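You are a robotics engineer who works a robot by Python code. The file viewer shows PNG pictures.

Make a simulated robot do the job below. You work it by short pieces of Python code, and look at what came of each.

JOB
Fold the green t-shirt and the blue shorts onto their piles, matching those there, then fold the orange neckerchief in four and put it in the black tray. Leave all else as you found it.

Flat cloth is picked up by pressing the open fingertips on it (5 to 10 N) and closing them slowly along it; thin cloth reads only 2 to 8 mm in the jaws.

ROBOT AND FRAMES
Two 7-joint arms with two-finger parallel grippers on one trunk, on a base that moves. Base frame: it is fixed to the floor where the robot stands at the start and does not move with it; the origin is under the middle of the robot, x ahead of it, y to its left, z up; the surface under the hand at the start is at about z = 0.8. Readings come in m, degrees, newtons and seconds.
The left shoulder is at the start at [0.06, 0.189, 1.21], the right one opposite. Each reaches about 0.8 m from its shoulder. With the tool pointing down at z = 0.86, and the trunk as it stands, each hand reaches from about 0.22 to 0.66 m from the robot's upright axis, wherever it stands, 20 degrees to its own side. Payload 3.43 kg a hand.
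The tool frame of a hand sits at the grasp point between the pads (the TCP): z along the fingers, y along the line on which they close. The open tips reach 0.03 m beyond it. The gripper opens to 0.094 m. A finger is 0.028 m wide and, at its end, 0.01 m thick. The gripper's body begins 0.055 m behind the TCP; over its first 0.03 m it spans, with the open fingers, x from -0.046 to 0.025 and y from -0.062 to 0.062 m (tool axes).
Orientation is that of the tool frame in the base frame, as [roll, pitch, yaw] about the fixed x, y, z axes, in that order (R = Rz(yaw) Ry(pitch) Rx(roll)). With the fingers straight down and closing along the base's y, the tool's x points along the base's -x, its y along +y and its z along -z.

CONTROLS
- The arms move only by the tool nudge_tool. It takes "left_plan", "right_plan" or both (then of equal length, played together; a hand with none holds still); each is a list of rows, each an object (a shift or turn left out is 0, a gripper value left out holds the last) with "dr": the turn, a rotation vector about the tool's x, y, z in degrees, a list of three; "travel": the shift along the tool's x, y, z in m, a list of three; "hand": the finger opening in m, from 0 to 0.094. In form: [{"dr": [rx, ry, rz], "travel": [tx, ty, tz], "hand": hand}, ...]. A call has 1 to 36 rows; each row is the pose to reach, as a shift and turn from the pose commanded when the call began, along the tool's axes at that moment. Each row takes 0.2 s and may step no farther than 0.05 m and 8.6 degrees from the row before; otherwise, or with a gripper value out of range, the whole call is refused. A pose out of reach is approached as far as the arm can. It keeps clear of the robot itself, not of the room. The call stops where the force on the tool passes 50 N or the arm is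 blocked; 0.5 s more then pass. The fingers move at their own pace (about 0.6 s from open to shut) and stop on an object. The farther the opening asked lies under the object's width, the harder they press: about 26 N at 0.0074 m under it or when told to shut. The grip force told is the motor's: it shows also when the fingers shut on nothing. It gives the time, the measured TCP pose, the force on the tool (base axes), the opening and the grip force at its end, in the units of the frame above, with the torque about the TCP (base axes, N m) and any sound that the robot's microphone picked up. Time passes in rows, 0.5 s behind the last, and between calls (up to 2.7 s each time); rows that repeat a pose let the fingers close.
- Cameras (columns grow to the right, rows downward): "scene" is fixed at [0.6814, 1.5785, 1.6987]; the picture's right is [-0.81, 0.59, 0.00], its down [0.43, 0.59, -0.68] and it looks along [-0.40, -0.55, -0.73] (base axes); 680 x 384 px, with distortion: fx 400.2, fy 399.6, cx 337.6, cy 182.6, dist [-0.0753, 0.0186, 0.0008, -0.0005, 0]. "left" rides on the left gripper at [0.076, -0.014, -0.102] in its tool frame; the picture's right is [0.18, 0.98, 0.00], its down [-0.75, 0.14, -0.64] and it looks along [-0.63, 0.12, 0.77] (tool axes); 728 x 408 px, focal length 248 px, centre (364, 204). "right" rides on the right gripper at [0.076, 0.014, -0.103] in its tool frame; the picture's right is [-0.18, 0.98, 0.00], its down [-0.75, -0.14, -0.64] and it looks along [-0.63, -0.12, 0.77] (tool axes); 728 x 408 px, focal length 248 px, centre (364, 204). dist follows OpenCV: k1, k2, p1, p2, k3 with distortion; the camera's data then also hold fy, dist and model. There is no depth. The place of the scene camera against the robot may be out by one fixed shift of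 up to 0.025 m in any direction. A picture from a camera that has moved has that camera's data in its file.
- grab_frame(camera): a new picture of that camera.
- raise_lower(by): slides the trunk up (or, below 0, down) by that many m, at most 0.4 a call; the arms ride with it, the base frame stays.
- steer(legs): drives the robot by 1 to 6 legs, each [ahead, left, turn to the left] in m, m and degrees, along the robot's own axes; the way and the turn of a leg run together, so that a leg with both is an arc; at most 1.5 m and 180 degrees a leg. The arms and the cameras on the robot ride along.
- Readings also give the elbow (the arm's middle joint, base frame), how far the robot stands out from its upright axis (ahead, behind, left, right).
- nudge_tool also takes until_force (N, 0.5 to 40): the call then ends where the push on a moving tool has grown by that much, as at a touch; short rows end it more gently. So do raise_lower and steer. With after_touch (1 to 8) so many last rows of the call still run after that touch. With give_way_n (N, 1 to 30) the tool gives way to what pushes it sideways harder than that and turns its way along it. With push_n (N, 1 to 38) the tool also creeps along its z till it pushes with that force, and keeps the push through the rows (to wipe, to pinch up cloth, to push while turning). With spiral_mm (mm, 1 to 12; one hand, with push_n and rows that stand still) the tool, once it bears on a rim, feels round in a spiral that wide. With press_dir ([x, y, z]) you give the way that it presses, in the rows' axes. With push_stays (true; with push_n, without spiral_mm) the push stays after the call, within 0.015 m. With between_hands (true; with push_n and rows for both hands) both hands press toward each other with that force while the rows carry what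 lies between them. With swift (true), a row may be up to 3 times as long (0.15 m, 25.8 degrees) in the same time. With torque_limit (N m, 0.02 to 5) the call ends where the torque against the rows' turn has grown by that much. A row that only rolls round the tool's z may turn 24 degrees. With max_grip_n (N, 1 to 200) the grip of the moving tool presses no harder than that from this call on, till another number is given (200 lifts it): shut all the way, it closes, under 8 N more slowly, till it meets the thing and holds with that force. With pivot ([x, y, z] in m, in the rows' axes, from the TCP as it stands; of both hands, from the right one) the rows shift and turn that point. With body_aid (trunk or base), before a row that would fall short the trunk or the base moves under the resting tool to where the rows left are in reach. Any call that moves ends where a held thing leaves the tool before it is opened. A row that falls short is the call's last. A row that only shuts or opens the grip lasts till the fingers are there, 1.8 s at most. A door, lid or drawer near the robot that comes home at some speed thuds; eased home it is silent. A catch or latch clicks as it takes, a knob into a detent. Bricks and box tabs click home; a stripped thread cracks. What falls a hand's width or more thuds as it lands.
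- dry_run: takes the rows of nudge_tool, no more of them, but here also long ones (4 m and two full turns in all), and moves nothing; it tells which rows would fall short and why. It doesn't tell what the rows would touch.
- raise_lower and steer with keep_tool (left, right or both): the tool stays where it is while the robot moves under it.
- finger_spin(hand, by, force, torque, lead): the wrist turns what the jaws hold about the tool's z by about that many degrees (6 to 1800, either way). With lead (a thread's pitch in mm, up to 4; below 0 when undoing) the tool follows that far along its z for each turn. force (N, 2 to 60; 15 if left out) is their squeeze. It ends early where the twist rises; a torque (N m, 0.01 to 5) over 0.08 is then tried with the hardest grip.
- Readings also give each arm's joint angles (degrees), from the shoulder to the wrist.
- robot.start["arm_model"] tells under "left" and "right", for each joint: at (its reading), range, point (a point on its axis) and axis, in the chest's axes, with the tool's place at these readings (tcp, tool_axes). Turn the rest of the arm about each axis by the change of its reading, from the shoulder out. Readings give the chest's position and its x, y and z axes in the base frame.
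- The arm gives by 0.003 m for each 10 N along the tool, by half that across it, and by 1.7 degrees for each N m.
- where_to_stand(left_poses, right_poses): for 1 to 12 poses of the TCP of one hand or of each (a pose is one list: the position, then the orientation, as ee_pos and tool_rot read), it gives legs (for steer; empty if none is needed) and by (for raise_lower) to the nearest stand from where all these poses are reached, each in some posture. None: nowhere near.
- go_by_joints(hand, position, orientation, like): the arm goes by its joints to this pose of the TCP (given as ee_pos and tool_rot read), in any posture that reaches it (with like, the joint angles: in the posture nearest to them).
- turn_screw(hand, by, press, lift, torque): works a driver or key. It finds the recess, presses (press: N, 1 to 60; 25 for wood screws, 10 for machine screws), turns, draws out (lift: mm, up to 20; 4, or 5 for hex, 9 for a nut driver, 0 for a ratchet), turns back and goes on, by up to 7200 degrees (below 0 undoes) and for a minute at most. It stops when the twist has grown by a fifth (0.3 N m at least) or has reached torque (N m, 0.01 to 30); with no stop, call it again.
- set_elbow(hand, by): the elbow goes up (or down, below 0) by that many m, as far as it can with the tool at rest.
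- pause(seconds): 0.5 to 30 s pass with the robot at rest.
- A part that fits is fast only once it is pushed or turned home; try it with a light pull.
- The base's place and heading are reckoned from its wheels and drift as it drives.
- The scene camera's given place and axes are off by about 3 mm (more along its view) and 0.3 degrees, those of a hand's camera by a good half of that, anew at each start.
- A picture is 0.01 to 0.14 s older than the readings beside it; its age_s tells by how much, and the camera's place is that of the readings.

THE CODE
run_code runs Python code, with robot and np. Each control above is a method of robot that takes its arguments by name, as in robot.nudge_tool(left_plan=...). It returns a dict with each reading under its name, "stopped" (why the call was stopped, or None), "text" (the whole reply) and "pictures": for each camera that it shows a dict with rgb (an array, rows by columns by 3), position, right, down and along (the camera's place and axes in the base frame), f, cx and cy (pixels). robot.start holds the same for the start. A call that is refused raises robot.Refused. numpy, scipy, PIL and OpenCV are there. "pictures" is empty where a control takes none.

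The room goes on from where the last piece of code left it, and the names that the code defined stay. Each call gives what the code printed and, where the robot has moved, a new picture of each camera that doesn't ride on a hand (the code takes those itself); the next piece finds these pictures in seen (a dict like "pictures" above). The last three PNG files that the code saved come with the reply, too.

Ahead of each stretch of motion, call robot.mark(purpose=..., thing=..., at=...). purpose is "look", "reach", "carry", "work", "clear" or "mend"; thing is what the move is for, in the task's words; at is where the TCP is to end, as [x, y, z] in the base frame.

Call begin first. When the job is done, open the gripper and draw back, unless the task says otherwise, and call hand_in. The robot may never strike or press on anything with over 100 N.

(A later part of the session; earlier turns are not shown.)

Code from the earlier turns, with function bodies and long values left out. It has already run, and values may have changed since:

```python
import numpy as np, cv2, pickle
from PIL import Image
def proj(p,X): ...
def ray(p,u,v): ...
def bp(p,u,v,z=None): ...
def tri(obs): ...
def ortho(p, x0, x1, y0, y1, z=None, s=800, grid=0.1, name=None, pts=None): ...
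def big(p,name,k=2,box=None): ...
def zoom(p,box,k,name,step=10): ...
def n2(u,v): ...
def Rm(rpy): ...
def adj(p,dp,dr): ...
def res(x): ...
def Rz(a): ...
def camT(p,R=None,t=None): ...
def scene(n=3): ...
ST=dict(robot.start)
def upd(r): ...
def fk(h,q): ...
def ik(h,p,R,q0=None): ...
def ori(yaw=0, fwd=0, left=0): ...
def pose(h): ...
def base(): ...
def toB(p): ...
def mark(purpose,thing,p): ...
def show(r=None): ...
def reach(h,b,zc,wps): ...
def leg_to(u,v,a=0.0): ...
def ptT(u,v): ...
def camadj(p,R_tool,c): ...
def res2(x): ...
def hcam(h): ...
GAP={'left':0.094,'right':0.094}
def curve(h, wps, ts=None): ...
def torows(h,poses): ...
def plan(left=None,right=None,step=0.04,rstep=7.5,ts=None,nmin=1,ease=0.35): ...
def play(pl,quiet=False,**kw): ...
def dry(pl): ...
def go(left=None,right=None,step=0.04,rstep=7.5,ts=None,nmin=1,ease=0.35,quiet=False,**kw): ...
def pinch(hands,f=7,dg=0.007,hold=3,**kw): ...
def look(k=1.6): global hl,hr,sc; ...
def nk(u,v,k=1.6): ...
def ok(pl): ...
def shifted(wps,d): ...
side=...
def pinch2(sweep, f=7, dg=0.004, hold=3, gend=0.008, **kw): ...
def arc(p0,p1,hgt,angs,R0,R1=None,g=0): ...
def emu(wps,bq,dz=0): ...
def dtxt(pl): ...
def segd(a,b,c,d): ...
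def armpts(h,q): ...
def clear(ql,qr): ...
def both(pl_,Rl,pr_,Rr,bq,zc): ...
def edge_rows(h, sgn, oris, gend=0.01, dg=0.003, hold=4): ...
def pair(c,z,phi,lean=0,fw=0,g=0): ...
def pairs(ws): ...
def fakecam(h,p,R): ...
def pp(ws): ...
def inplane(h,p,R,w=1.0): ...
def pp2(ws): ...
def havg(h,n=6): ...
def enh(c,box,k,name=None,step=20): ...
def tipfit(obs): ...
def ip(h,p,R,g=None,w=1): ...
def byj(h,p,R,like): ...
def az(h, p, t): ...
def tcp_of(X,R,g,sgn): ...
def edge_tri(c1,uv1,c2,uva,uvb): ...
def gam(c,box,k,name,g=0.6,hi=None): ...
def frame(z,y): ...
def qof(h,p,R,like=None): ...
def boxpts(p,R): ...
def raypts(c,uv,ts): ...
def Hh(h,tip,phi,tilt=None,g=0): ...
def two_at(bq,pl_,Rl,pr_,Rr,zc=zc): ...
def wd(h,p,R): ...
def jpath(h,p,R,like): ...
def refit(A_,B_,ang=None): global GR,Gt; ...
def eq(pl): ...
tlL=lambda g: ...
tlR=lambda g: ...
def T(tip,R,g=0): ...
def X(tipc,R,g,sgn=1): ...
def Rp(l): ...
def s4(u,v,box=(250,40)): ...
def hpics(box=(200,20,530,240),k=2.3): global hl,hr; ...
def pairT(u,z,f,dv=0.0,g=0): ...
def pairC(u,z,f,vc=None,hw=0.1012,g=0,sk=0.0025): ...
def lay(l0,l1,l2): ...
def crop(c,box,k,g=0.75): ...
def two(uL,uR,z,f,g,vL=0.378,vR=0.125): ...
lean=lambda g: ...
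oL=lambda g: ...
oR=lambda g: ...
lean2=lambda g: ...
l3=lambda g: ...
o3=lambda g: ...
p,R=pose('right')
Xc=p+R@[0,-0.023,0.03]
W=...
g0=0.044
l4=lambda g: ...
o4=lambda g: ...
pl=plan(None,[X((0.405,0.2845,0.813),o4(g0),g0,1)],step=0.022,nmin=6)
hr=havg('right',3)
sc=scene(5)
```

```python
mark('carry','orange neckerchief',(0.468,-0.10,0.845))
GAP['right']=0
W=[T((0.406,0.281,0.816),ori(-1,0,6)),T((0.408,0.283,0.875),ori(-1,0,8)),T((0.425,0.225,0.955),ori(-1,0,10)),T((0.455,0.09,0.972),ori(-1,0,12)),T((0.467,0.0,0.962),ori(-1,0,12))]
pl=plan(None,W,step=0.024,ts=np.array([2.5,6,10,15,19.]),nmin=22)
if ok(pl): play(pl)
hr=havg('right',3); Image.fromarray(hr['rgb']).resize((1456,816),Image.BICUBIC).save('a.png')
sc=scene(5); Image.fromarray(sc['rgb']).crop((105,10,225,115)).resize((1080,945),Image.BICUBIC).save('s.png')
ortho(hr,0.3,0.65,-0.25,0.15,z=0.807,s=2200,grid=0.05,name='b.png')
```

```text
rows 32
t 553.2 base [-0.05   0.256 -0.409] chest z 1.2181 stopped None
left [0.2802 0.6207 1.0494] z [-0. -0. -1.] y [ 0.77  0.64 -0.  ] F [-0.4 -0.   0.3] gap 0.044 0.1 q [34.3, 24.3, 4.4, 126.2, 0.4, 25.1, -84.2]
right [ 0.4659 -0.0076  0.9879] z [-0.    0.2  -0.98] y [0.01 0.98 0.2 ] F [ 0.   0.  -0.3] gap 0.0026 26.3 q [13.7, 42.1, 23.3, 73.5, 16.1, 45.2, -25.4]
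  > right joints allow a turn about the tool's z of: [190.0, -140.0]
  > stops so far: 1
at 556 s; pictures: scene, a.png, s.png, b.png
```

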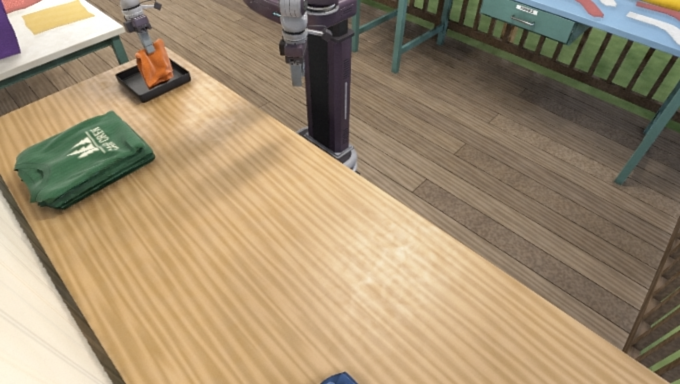

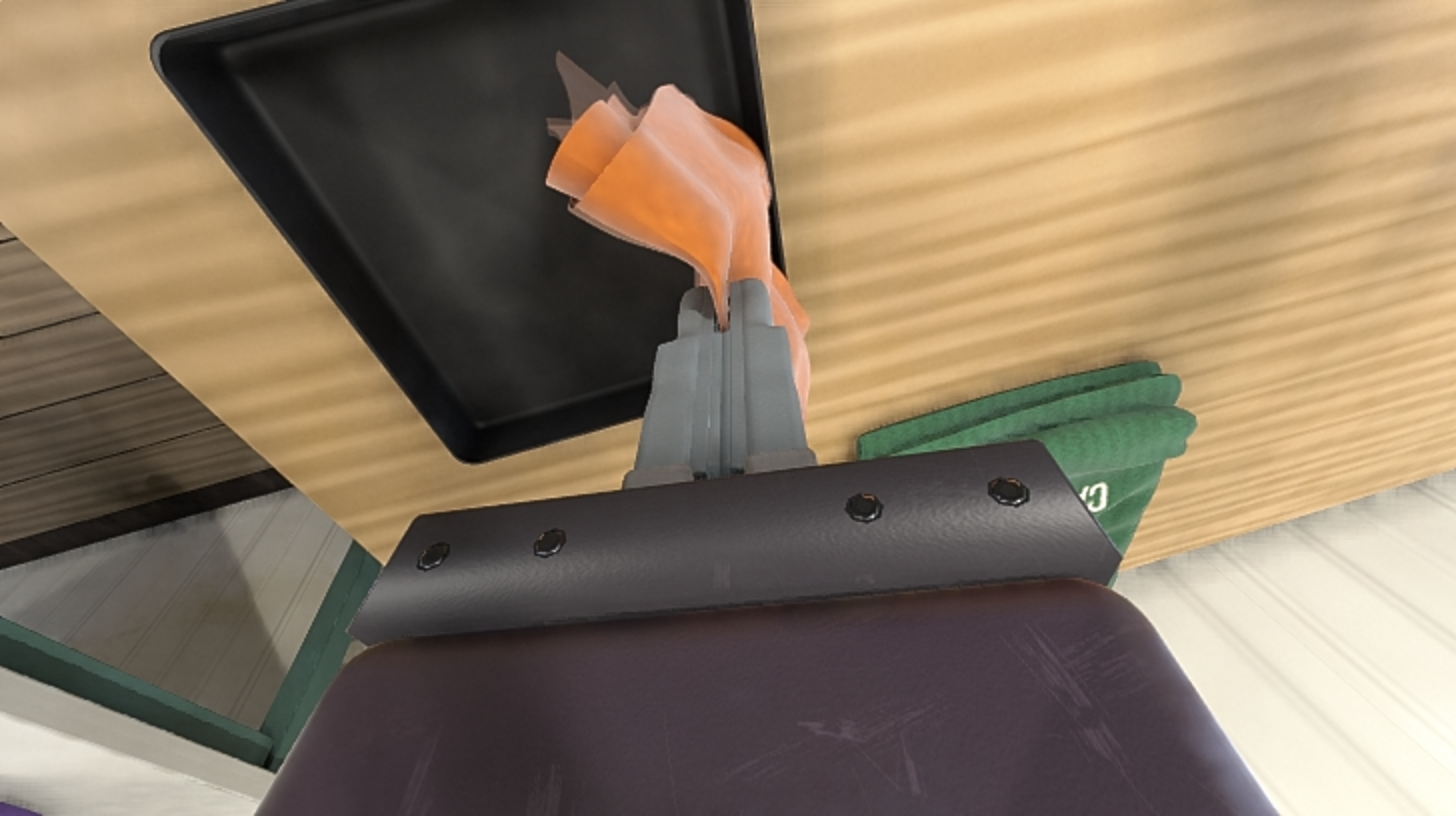

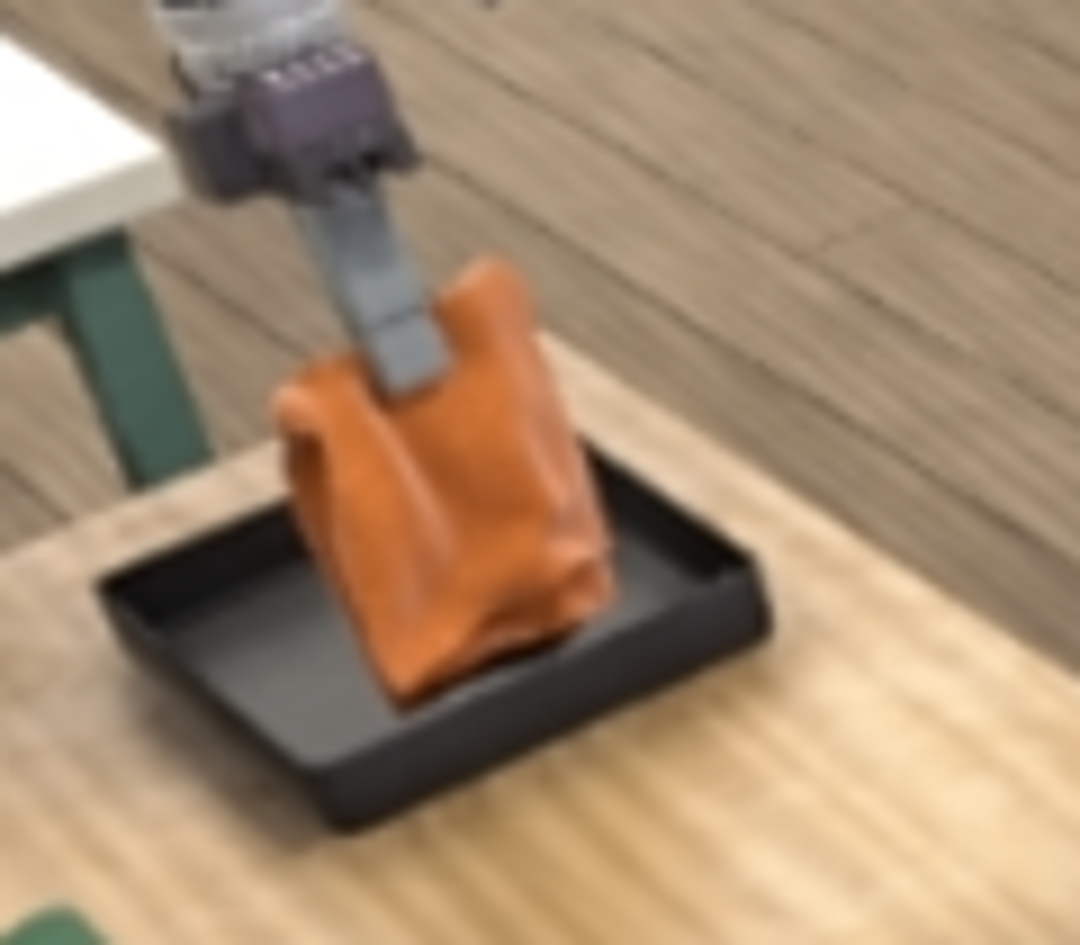

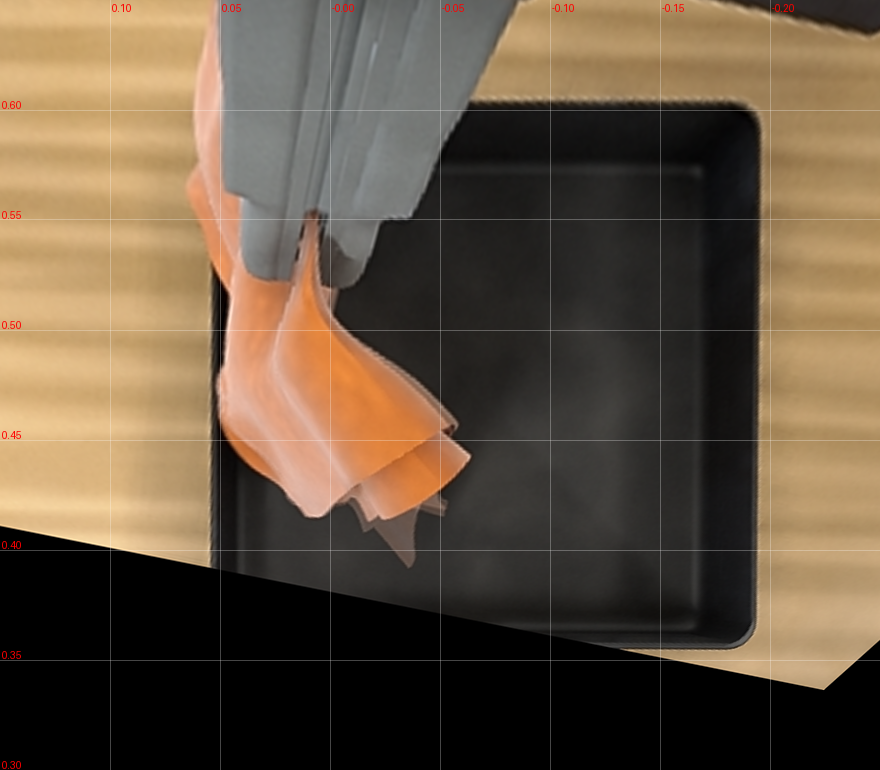

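```python
W=[T((0.467,0.06,0.962),ori(-1,0,14)),T((0.467,0.092,0.942),ori(-1,0,15)),T((0.467,0.07,0.922),ori(-1,0,17)),T((0.467,0.02,0.897),ori(-1,0,19)),T((0.467,-0.035,0.866),ori(-1,0,19))]
pl=plan(None,W,step=0.018)
if ok(pl): play(pl)
hr=havg('right',3); Image.fromarray(hr['rgb']).resize((1456,816),Image.BICUBIC).save('a.png')
sc=scene(5); Image.fromarray(sc['rgb']).crop((105,10,225,115)).resize((1080,945),Image.BICUBIC).save('s.png')
```

```text
rows 21
t 560.2 base [-0.05   0.256 -0.409] chest z 1.2181 stopped None
left [0.2801 0.6206 1.0494] z [-0. -0. -1.] y [ 0.77  0.64 -0.  ] F [-0.4  0.1  0.4] gap 0.044 0.1 q [34.3, 24.3, 4.4, 126.2, 0.4, 25.1, -84.2]
right [ 0.4673 -0.0438  0.8947] z [ 0.    0.33 -0.94] y [0.02 0.94 0.33] F [-0.3 -0.3 -0.3] gap 0.0026 26.4 q [20.9, 59.4, 23.5, 60.2, 25.3, 46.9, -39.5]
  > right joints allow a turn about the tool's z of: [210.0, -130.0]
  > stops so far: 1
at 561 s; pictures: scene, a.png, s.png
```

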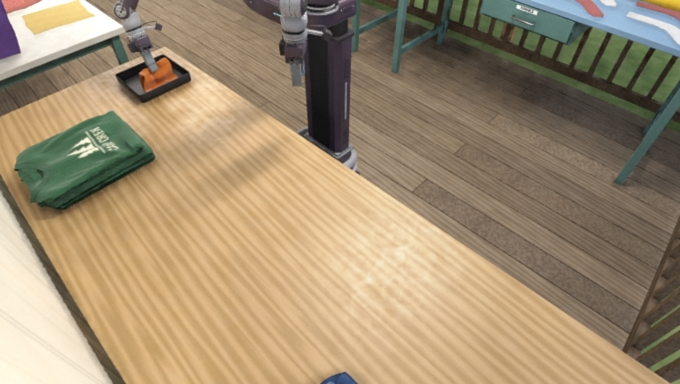

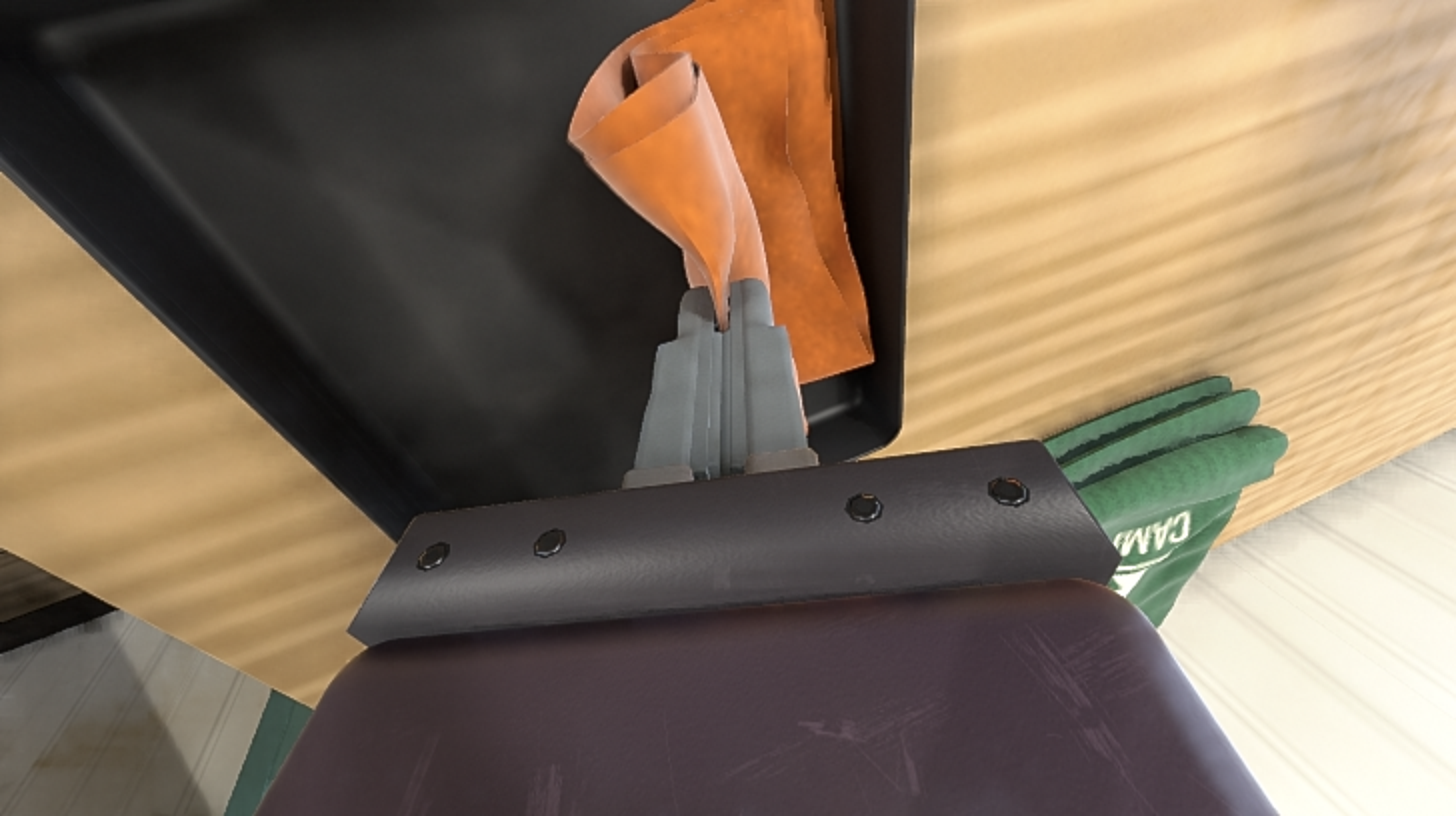

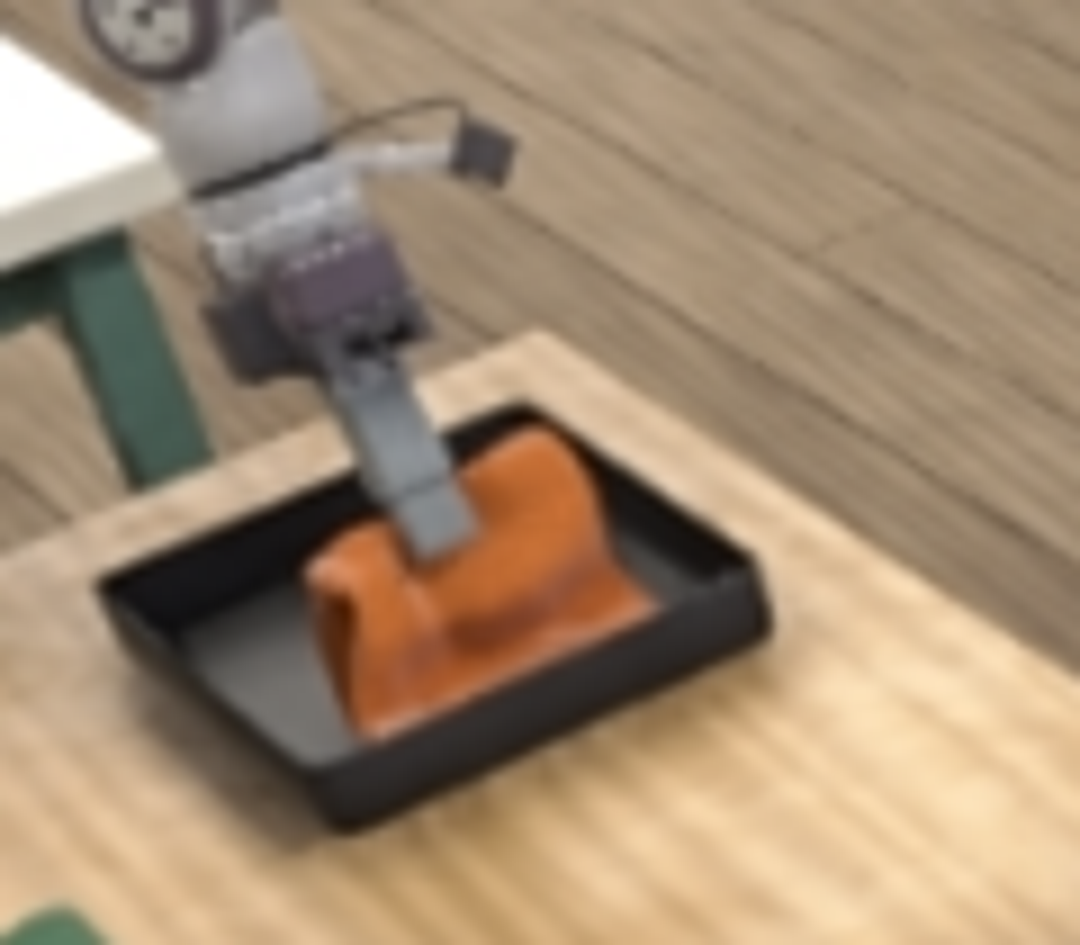

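```python
W=[T((0.468,-0.070,0.843),ori(-1,0,14)),T((0.468,-0.096,0.8185),ori(-1,0,8))]
pl=plan(None,W,step=0.014)
if ok(pl): play(pl,quiet=True)
hr=havg('right',2); Image.fromarray(hr['rgb']).save('a0.png')
mark('clear','orange neckerchief',(0.44,-0.11,1.0))
p,R=pose('right'); Xc=p+R@[0,0.0013,0.03]; print(Xc,ST['right_force'])
GAP['right']=0.002
pl=plan(None,[X(Xc+[0,-0.003,0.001],ori(-1,0,0),0.042,1)],nmin=5,ease=0)
if ok(pl): play(pl)
hr=havg('right',3); Image.fromarray(hr['rgb']).resize((1456,816),Image.BICUBIC).save('a.png')
sc=scene(5); Image.fromarray(sc['rgb']).crop((105,10,225,115)).resize((1080,945),Image.BICUBIC).save('s.png')
```

```text
[ 0.46816138 -0.09507421  0.81845472] [-0.2, -0.1, -0.3]
rows 5
t 564.7 base [-0.05   0.256 -0.409] chest z 1.2181 stopped None
left [0.2802 0.6205 1.0495] z [-0. -0. -1.] y [ 0.77  0.64 -0.  ] F [-0.4  0.3  0.5] gap 0.044 0.1 q [34.3, 24.3, 4.4, 126.2, 0.4, 25.1, -84.2]
right [ 0.4666 -0.1185  0.8495] z [ 0.  0. -1.] y [0.02 1.   0.  ] F [-0.2 -0.3 -0.2] gap 0.0418 0.1 q [21.7, 65.5, 22.6, 56.0, 0.5, 35.6, -21.5]
  > right joints allow a turn about the tool's z of: [190.0, -150.0]
  > stops so far: 1
at 565 s; pictures: scene, a0.png, a.png, s.png
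```

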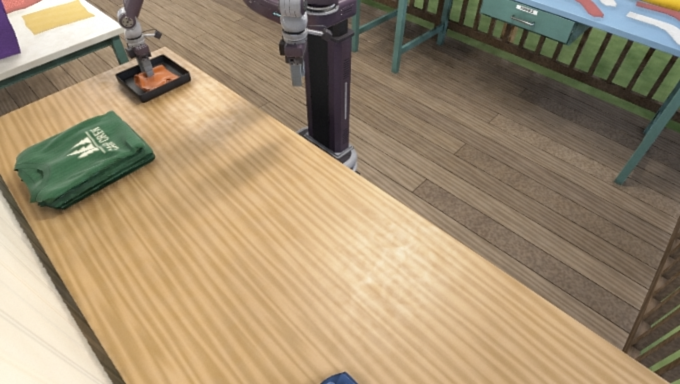

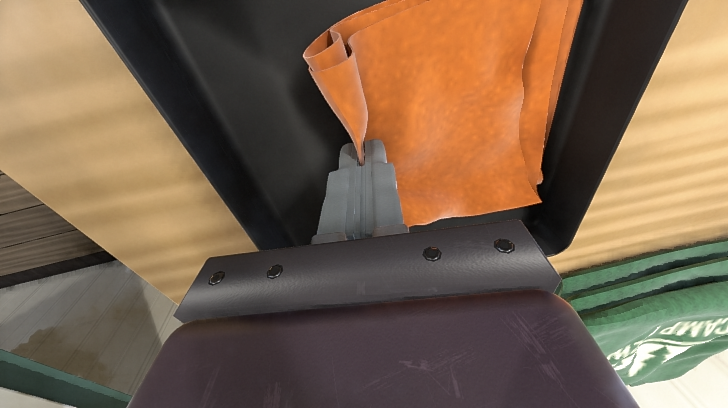

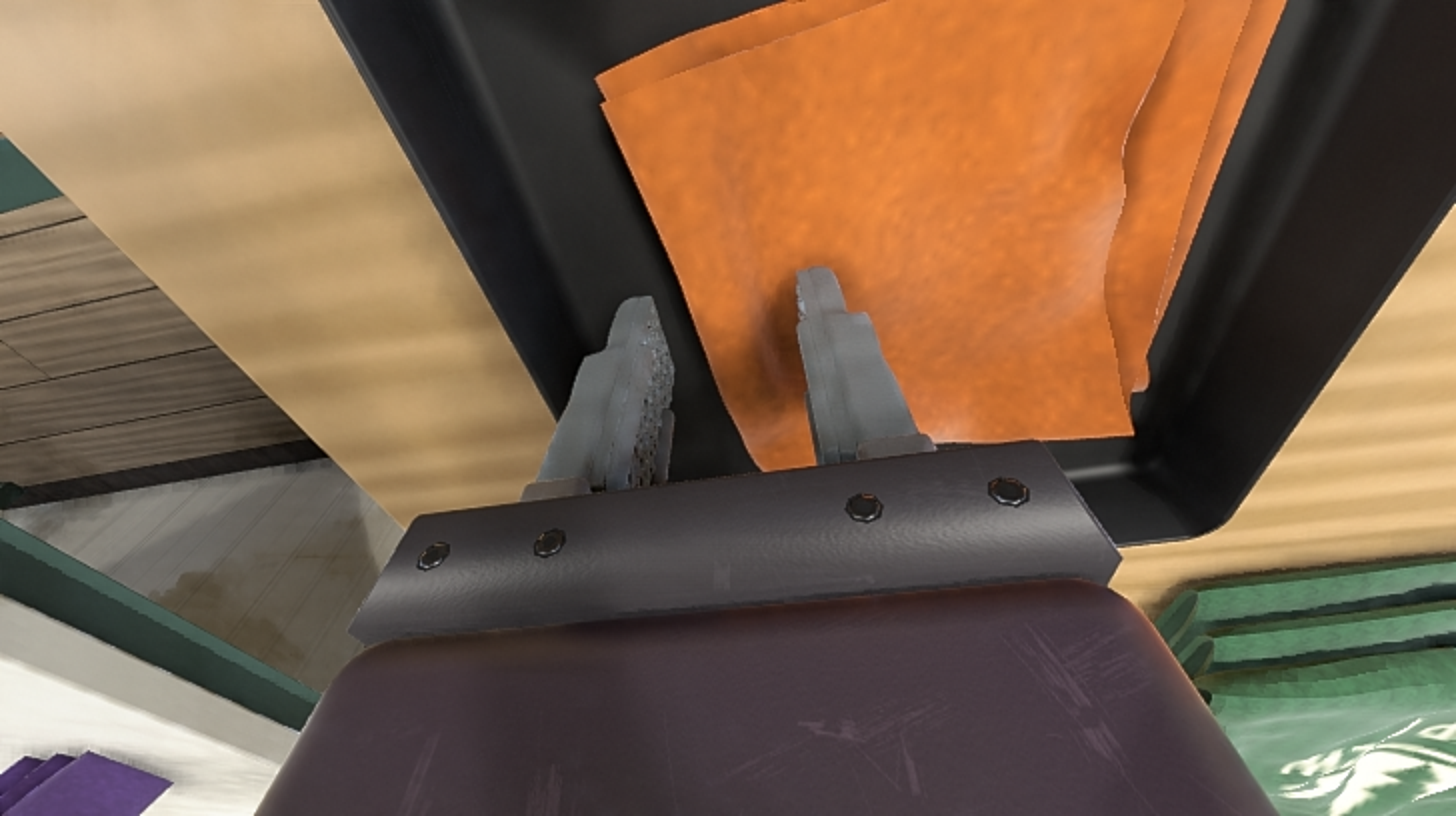

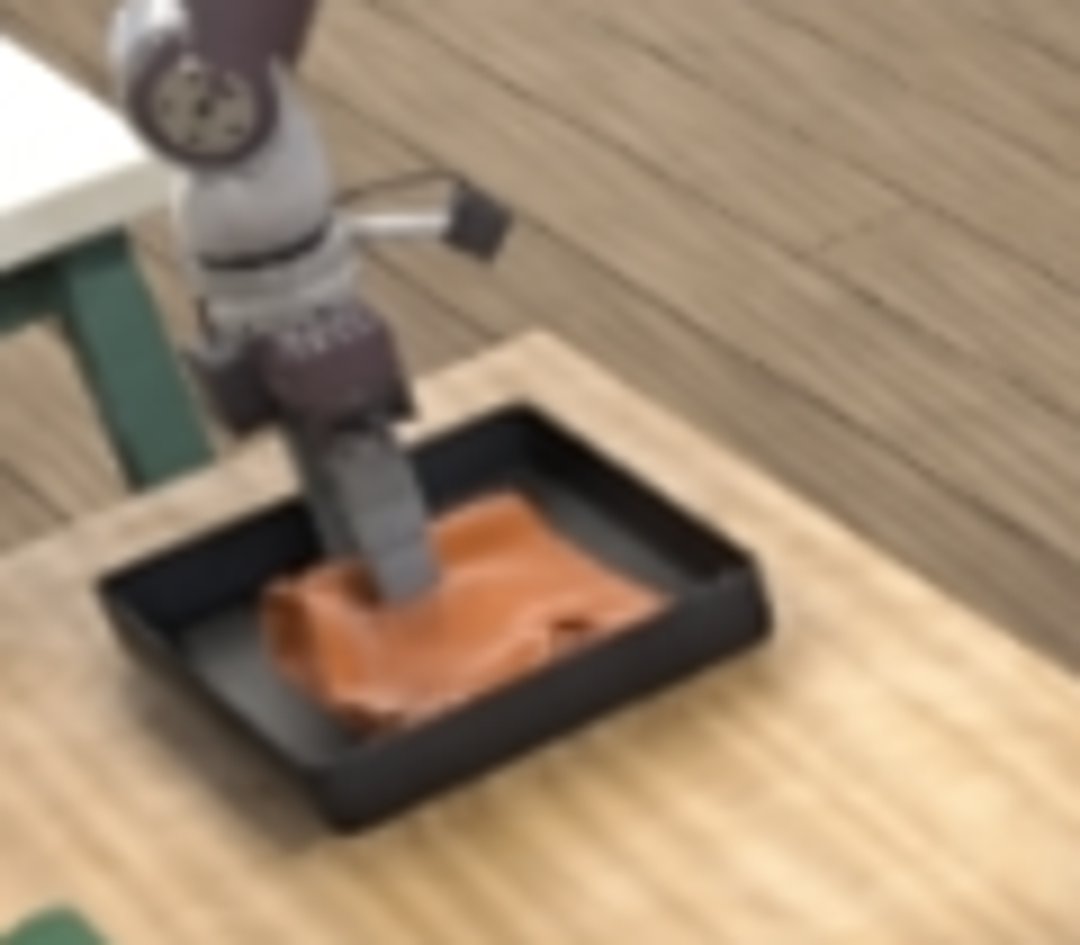

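```python
W=[T((0.466,-0.1185,0.875),ori(-1,0,0),0.044),T((0.44,-0.105,0.96),ori(-1,0,0),0.07),T((0.385,-0.09,1.03),ori(-1,0,0),0.09)]
pl=plan(None,W,step=0.035)
if ok(pl): play(pl)
hr=havg('right',4); Image.fromarray(hr['rgb']).resize((1456,816),Image.BICUBIC).save('a.png')
sc=scene(8); Image.fromarray(sc['rgb']).crop((0,30,230,220)).resize((1265,1045),Image.BICUBIC).save('s.png')
ortho(hr,0.3,0.65,-0.25,0.15,z=0.812,s=2200,grid=0.05,name='b.png')
```

```text
rows 10
t 567.2 base [-0.05   0.256 -0.409] chest z 1.2182 stopped None
left [0.28   0.6208 1.0494] z [-0. -0. -1.] y [ 0.77  0.64 -0.  ] F [-0.6  0.1  0.3] gap 0.044 0.0 q [34.2, 24.4, 4.3, 126.1, 0.3, 25.2, -84.1]
right [ 0.3846 -0.0898  1.0598] z [ 0.01 -0.   -1.  ] y [ 0.01  1.   -0.  ] F [-0.1 -0.7 -0.3] gap 0.0898 0.0 q [22.2, 21.1, 27.5, 90.0, -0.1, 41.0, -22.1]
  > right joints allow a turn about the tool's z of: [190.0, -150.0]
  > stops so far: 1
at 567 s; pictures: scene, a.png, s.png, b.png
```

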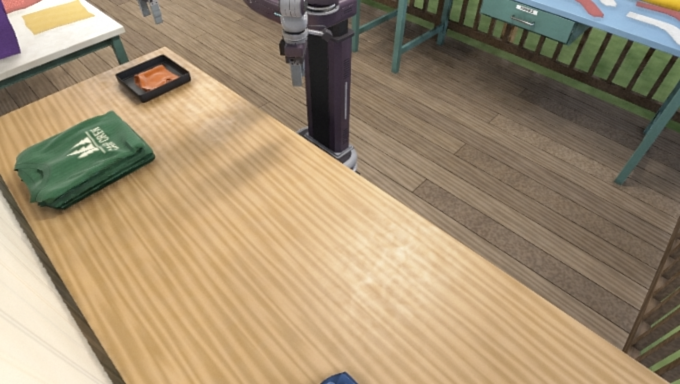

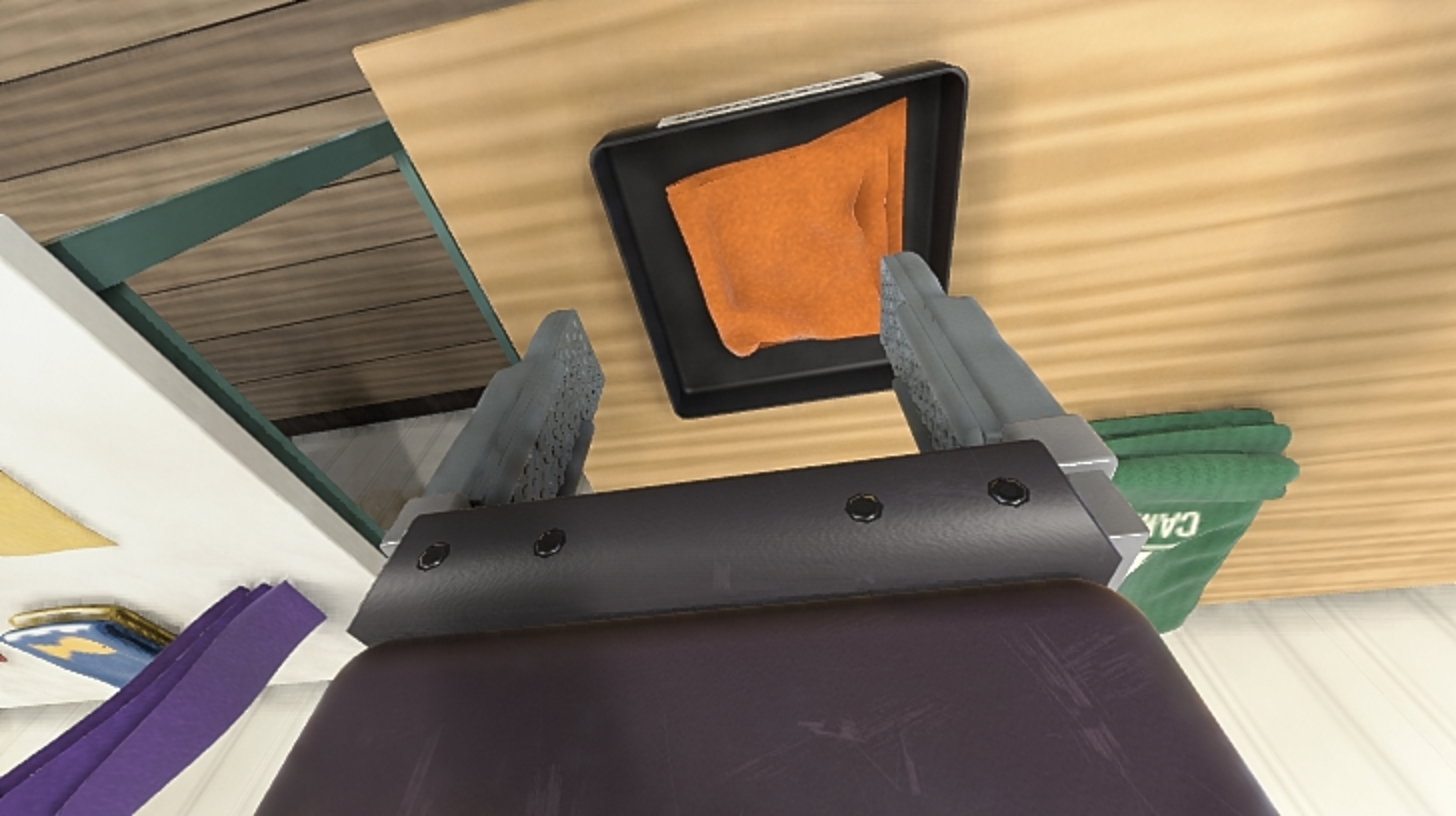

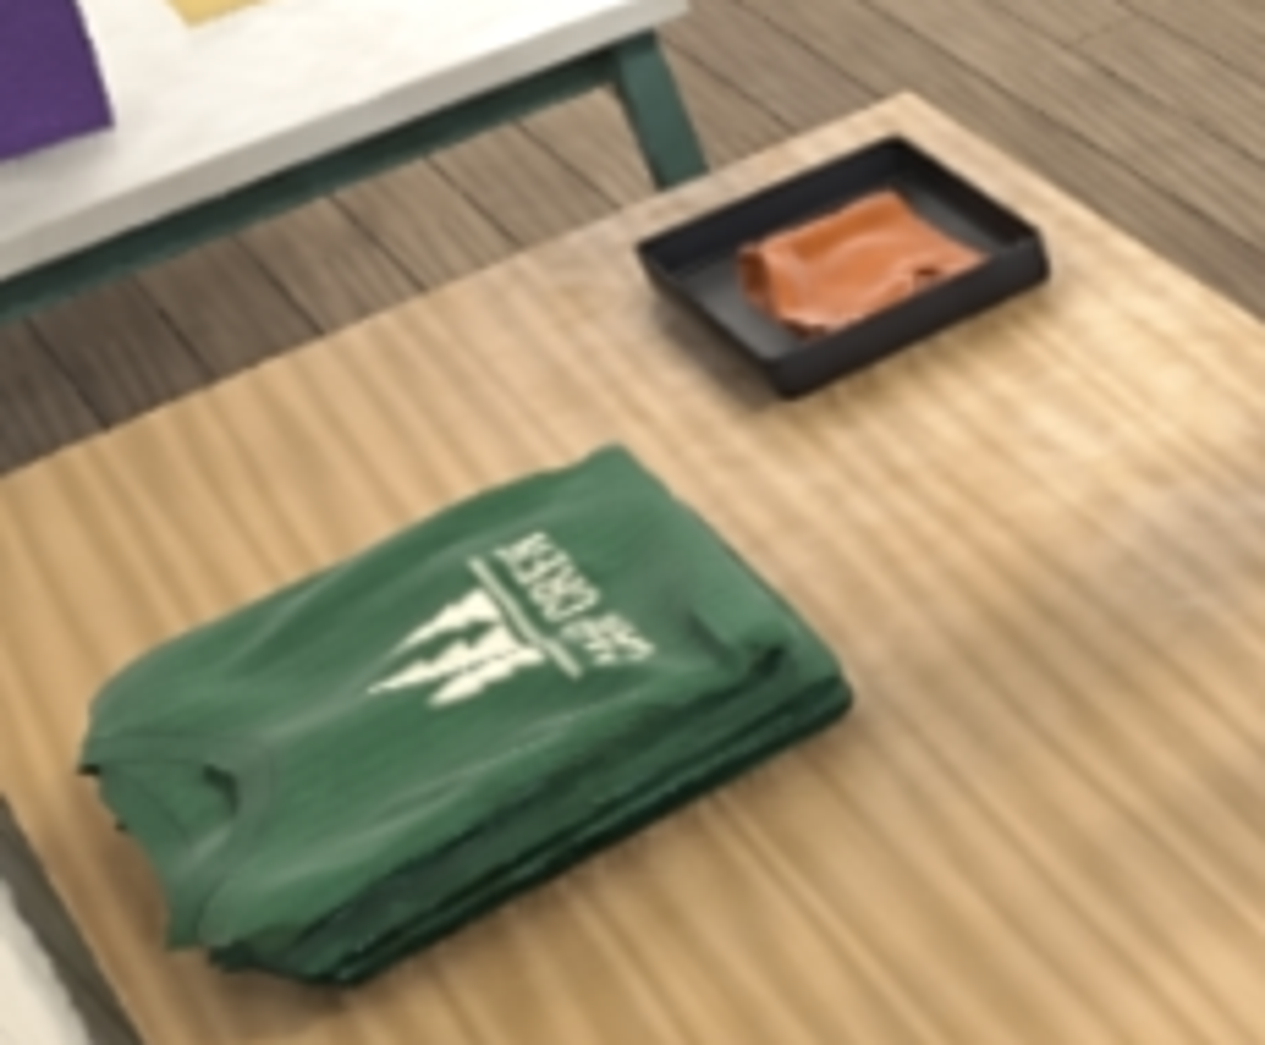

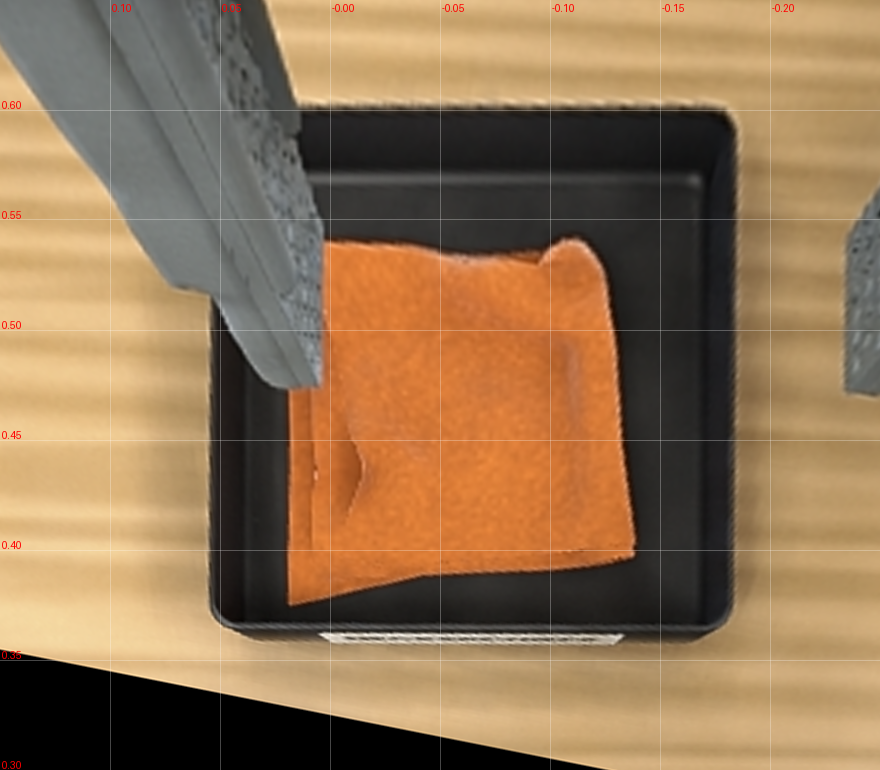

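```python
s0=robot.start['pictures']['scene']['rgb']; s1=sc['rgb']
side([Image.fromarray(s0),Image.fromarray(s1)],'a.png')
d=np.abs(cv2.GaussianBlur(s0.astype(np.float32),(0,0),1)-cv2.GaussianBlur(s1.astype(np.float32),(0,0),1)).max(2)
Image.fromarray(np.clip(d*4,0,255).astype(np.uint8)).resize((1360,768)).save('b.png')
```

```text
at 567 s; pictures: a.png, b.png
```

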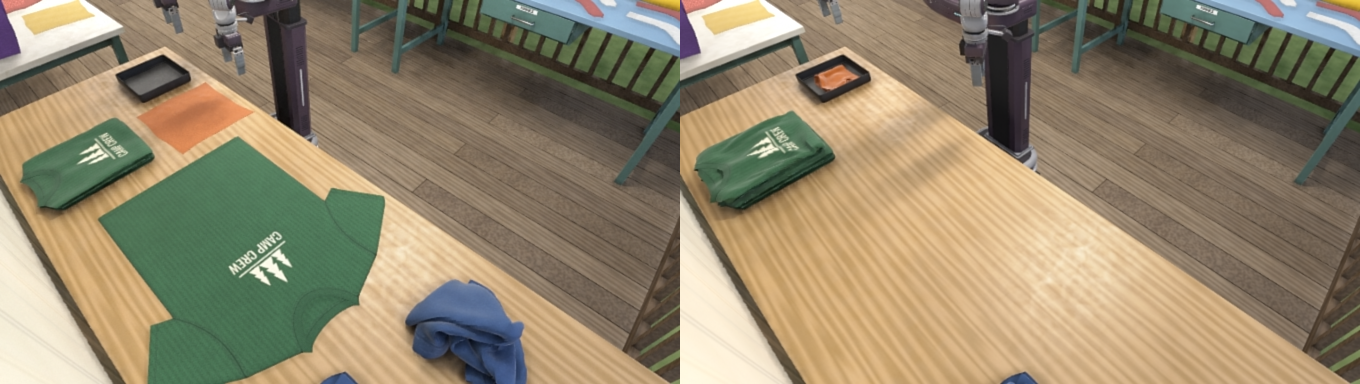

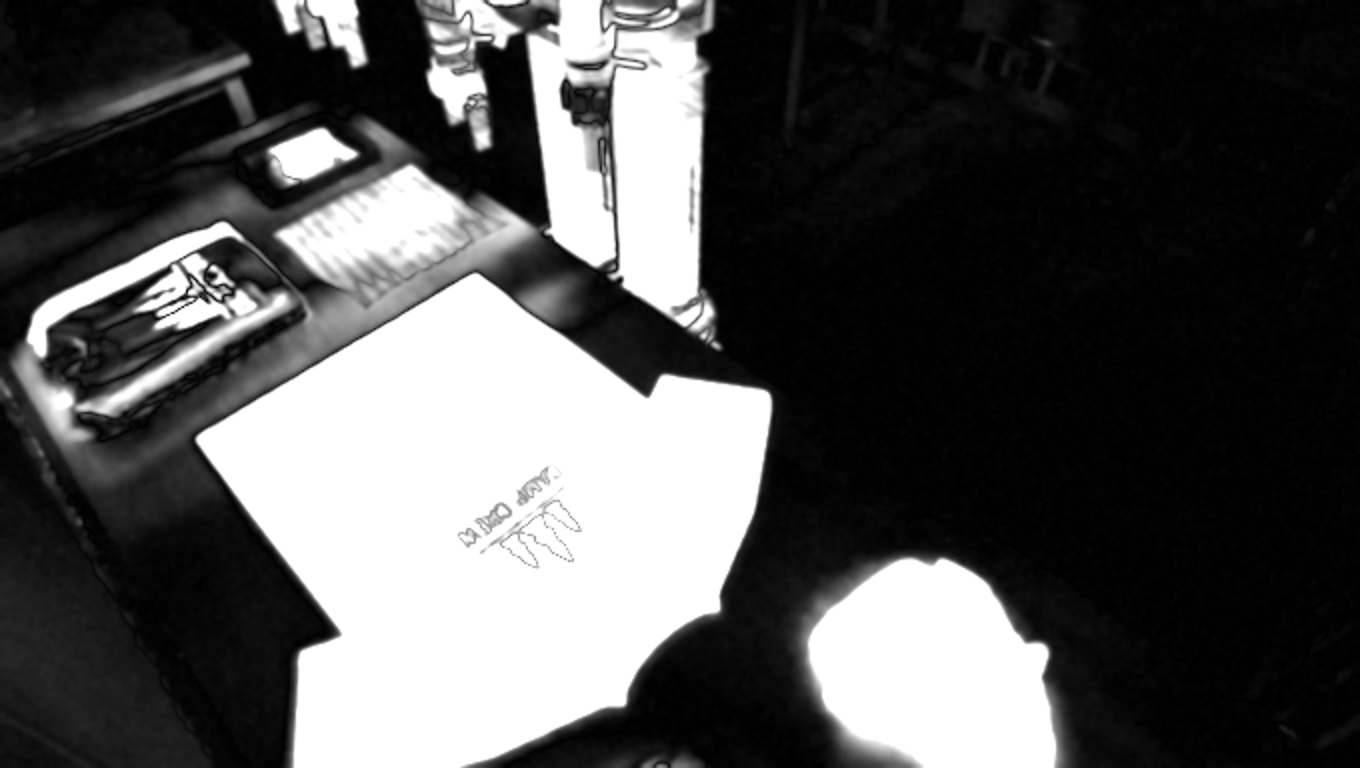

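Request:
hand_in()

```text
Handed in.
```

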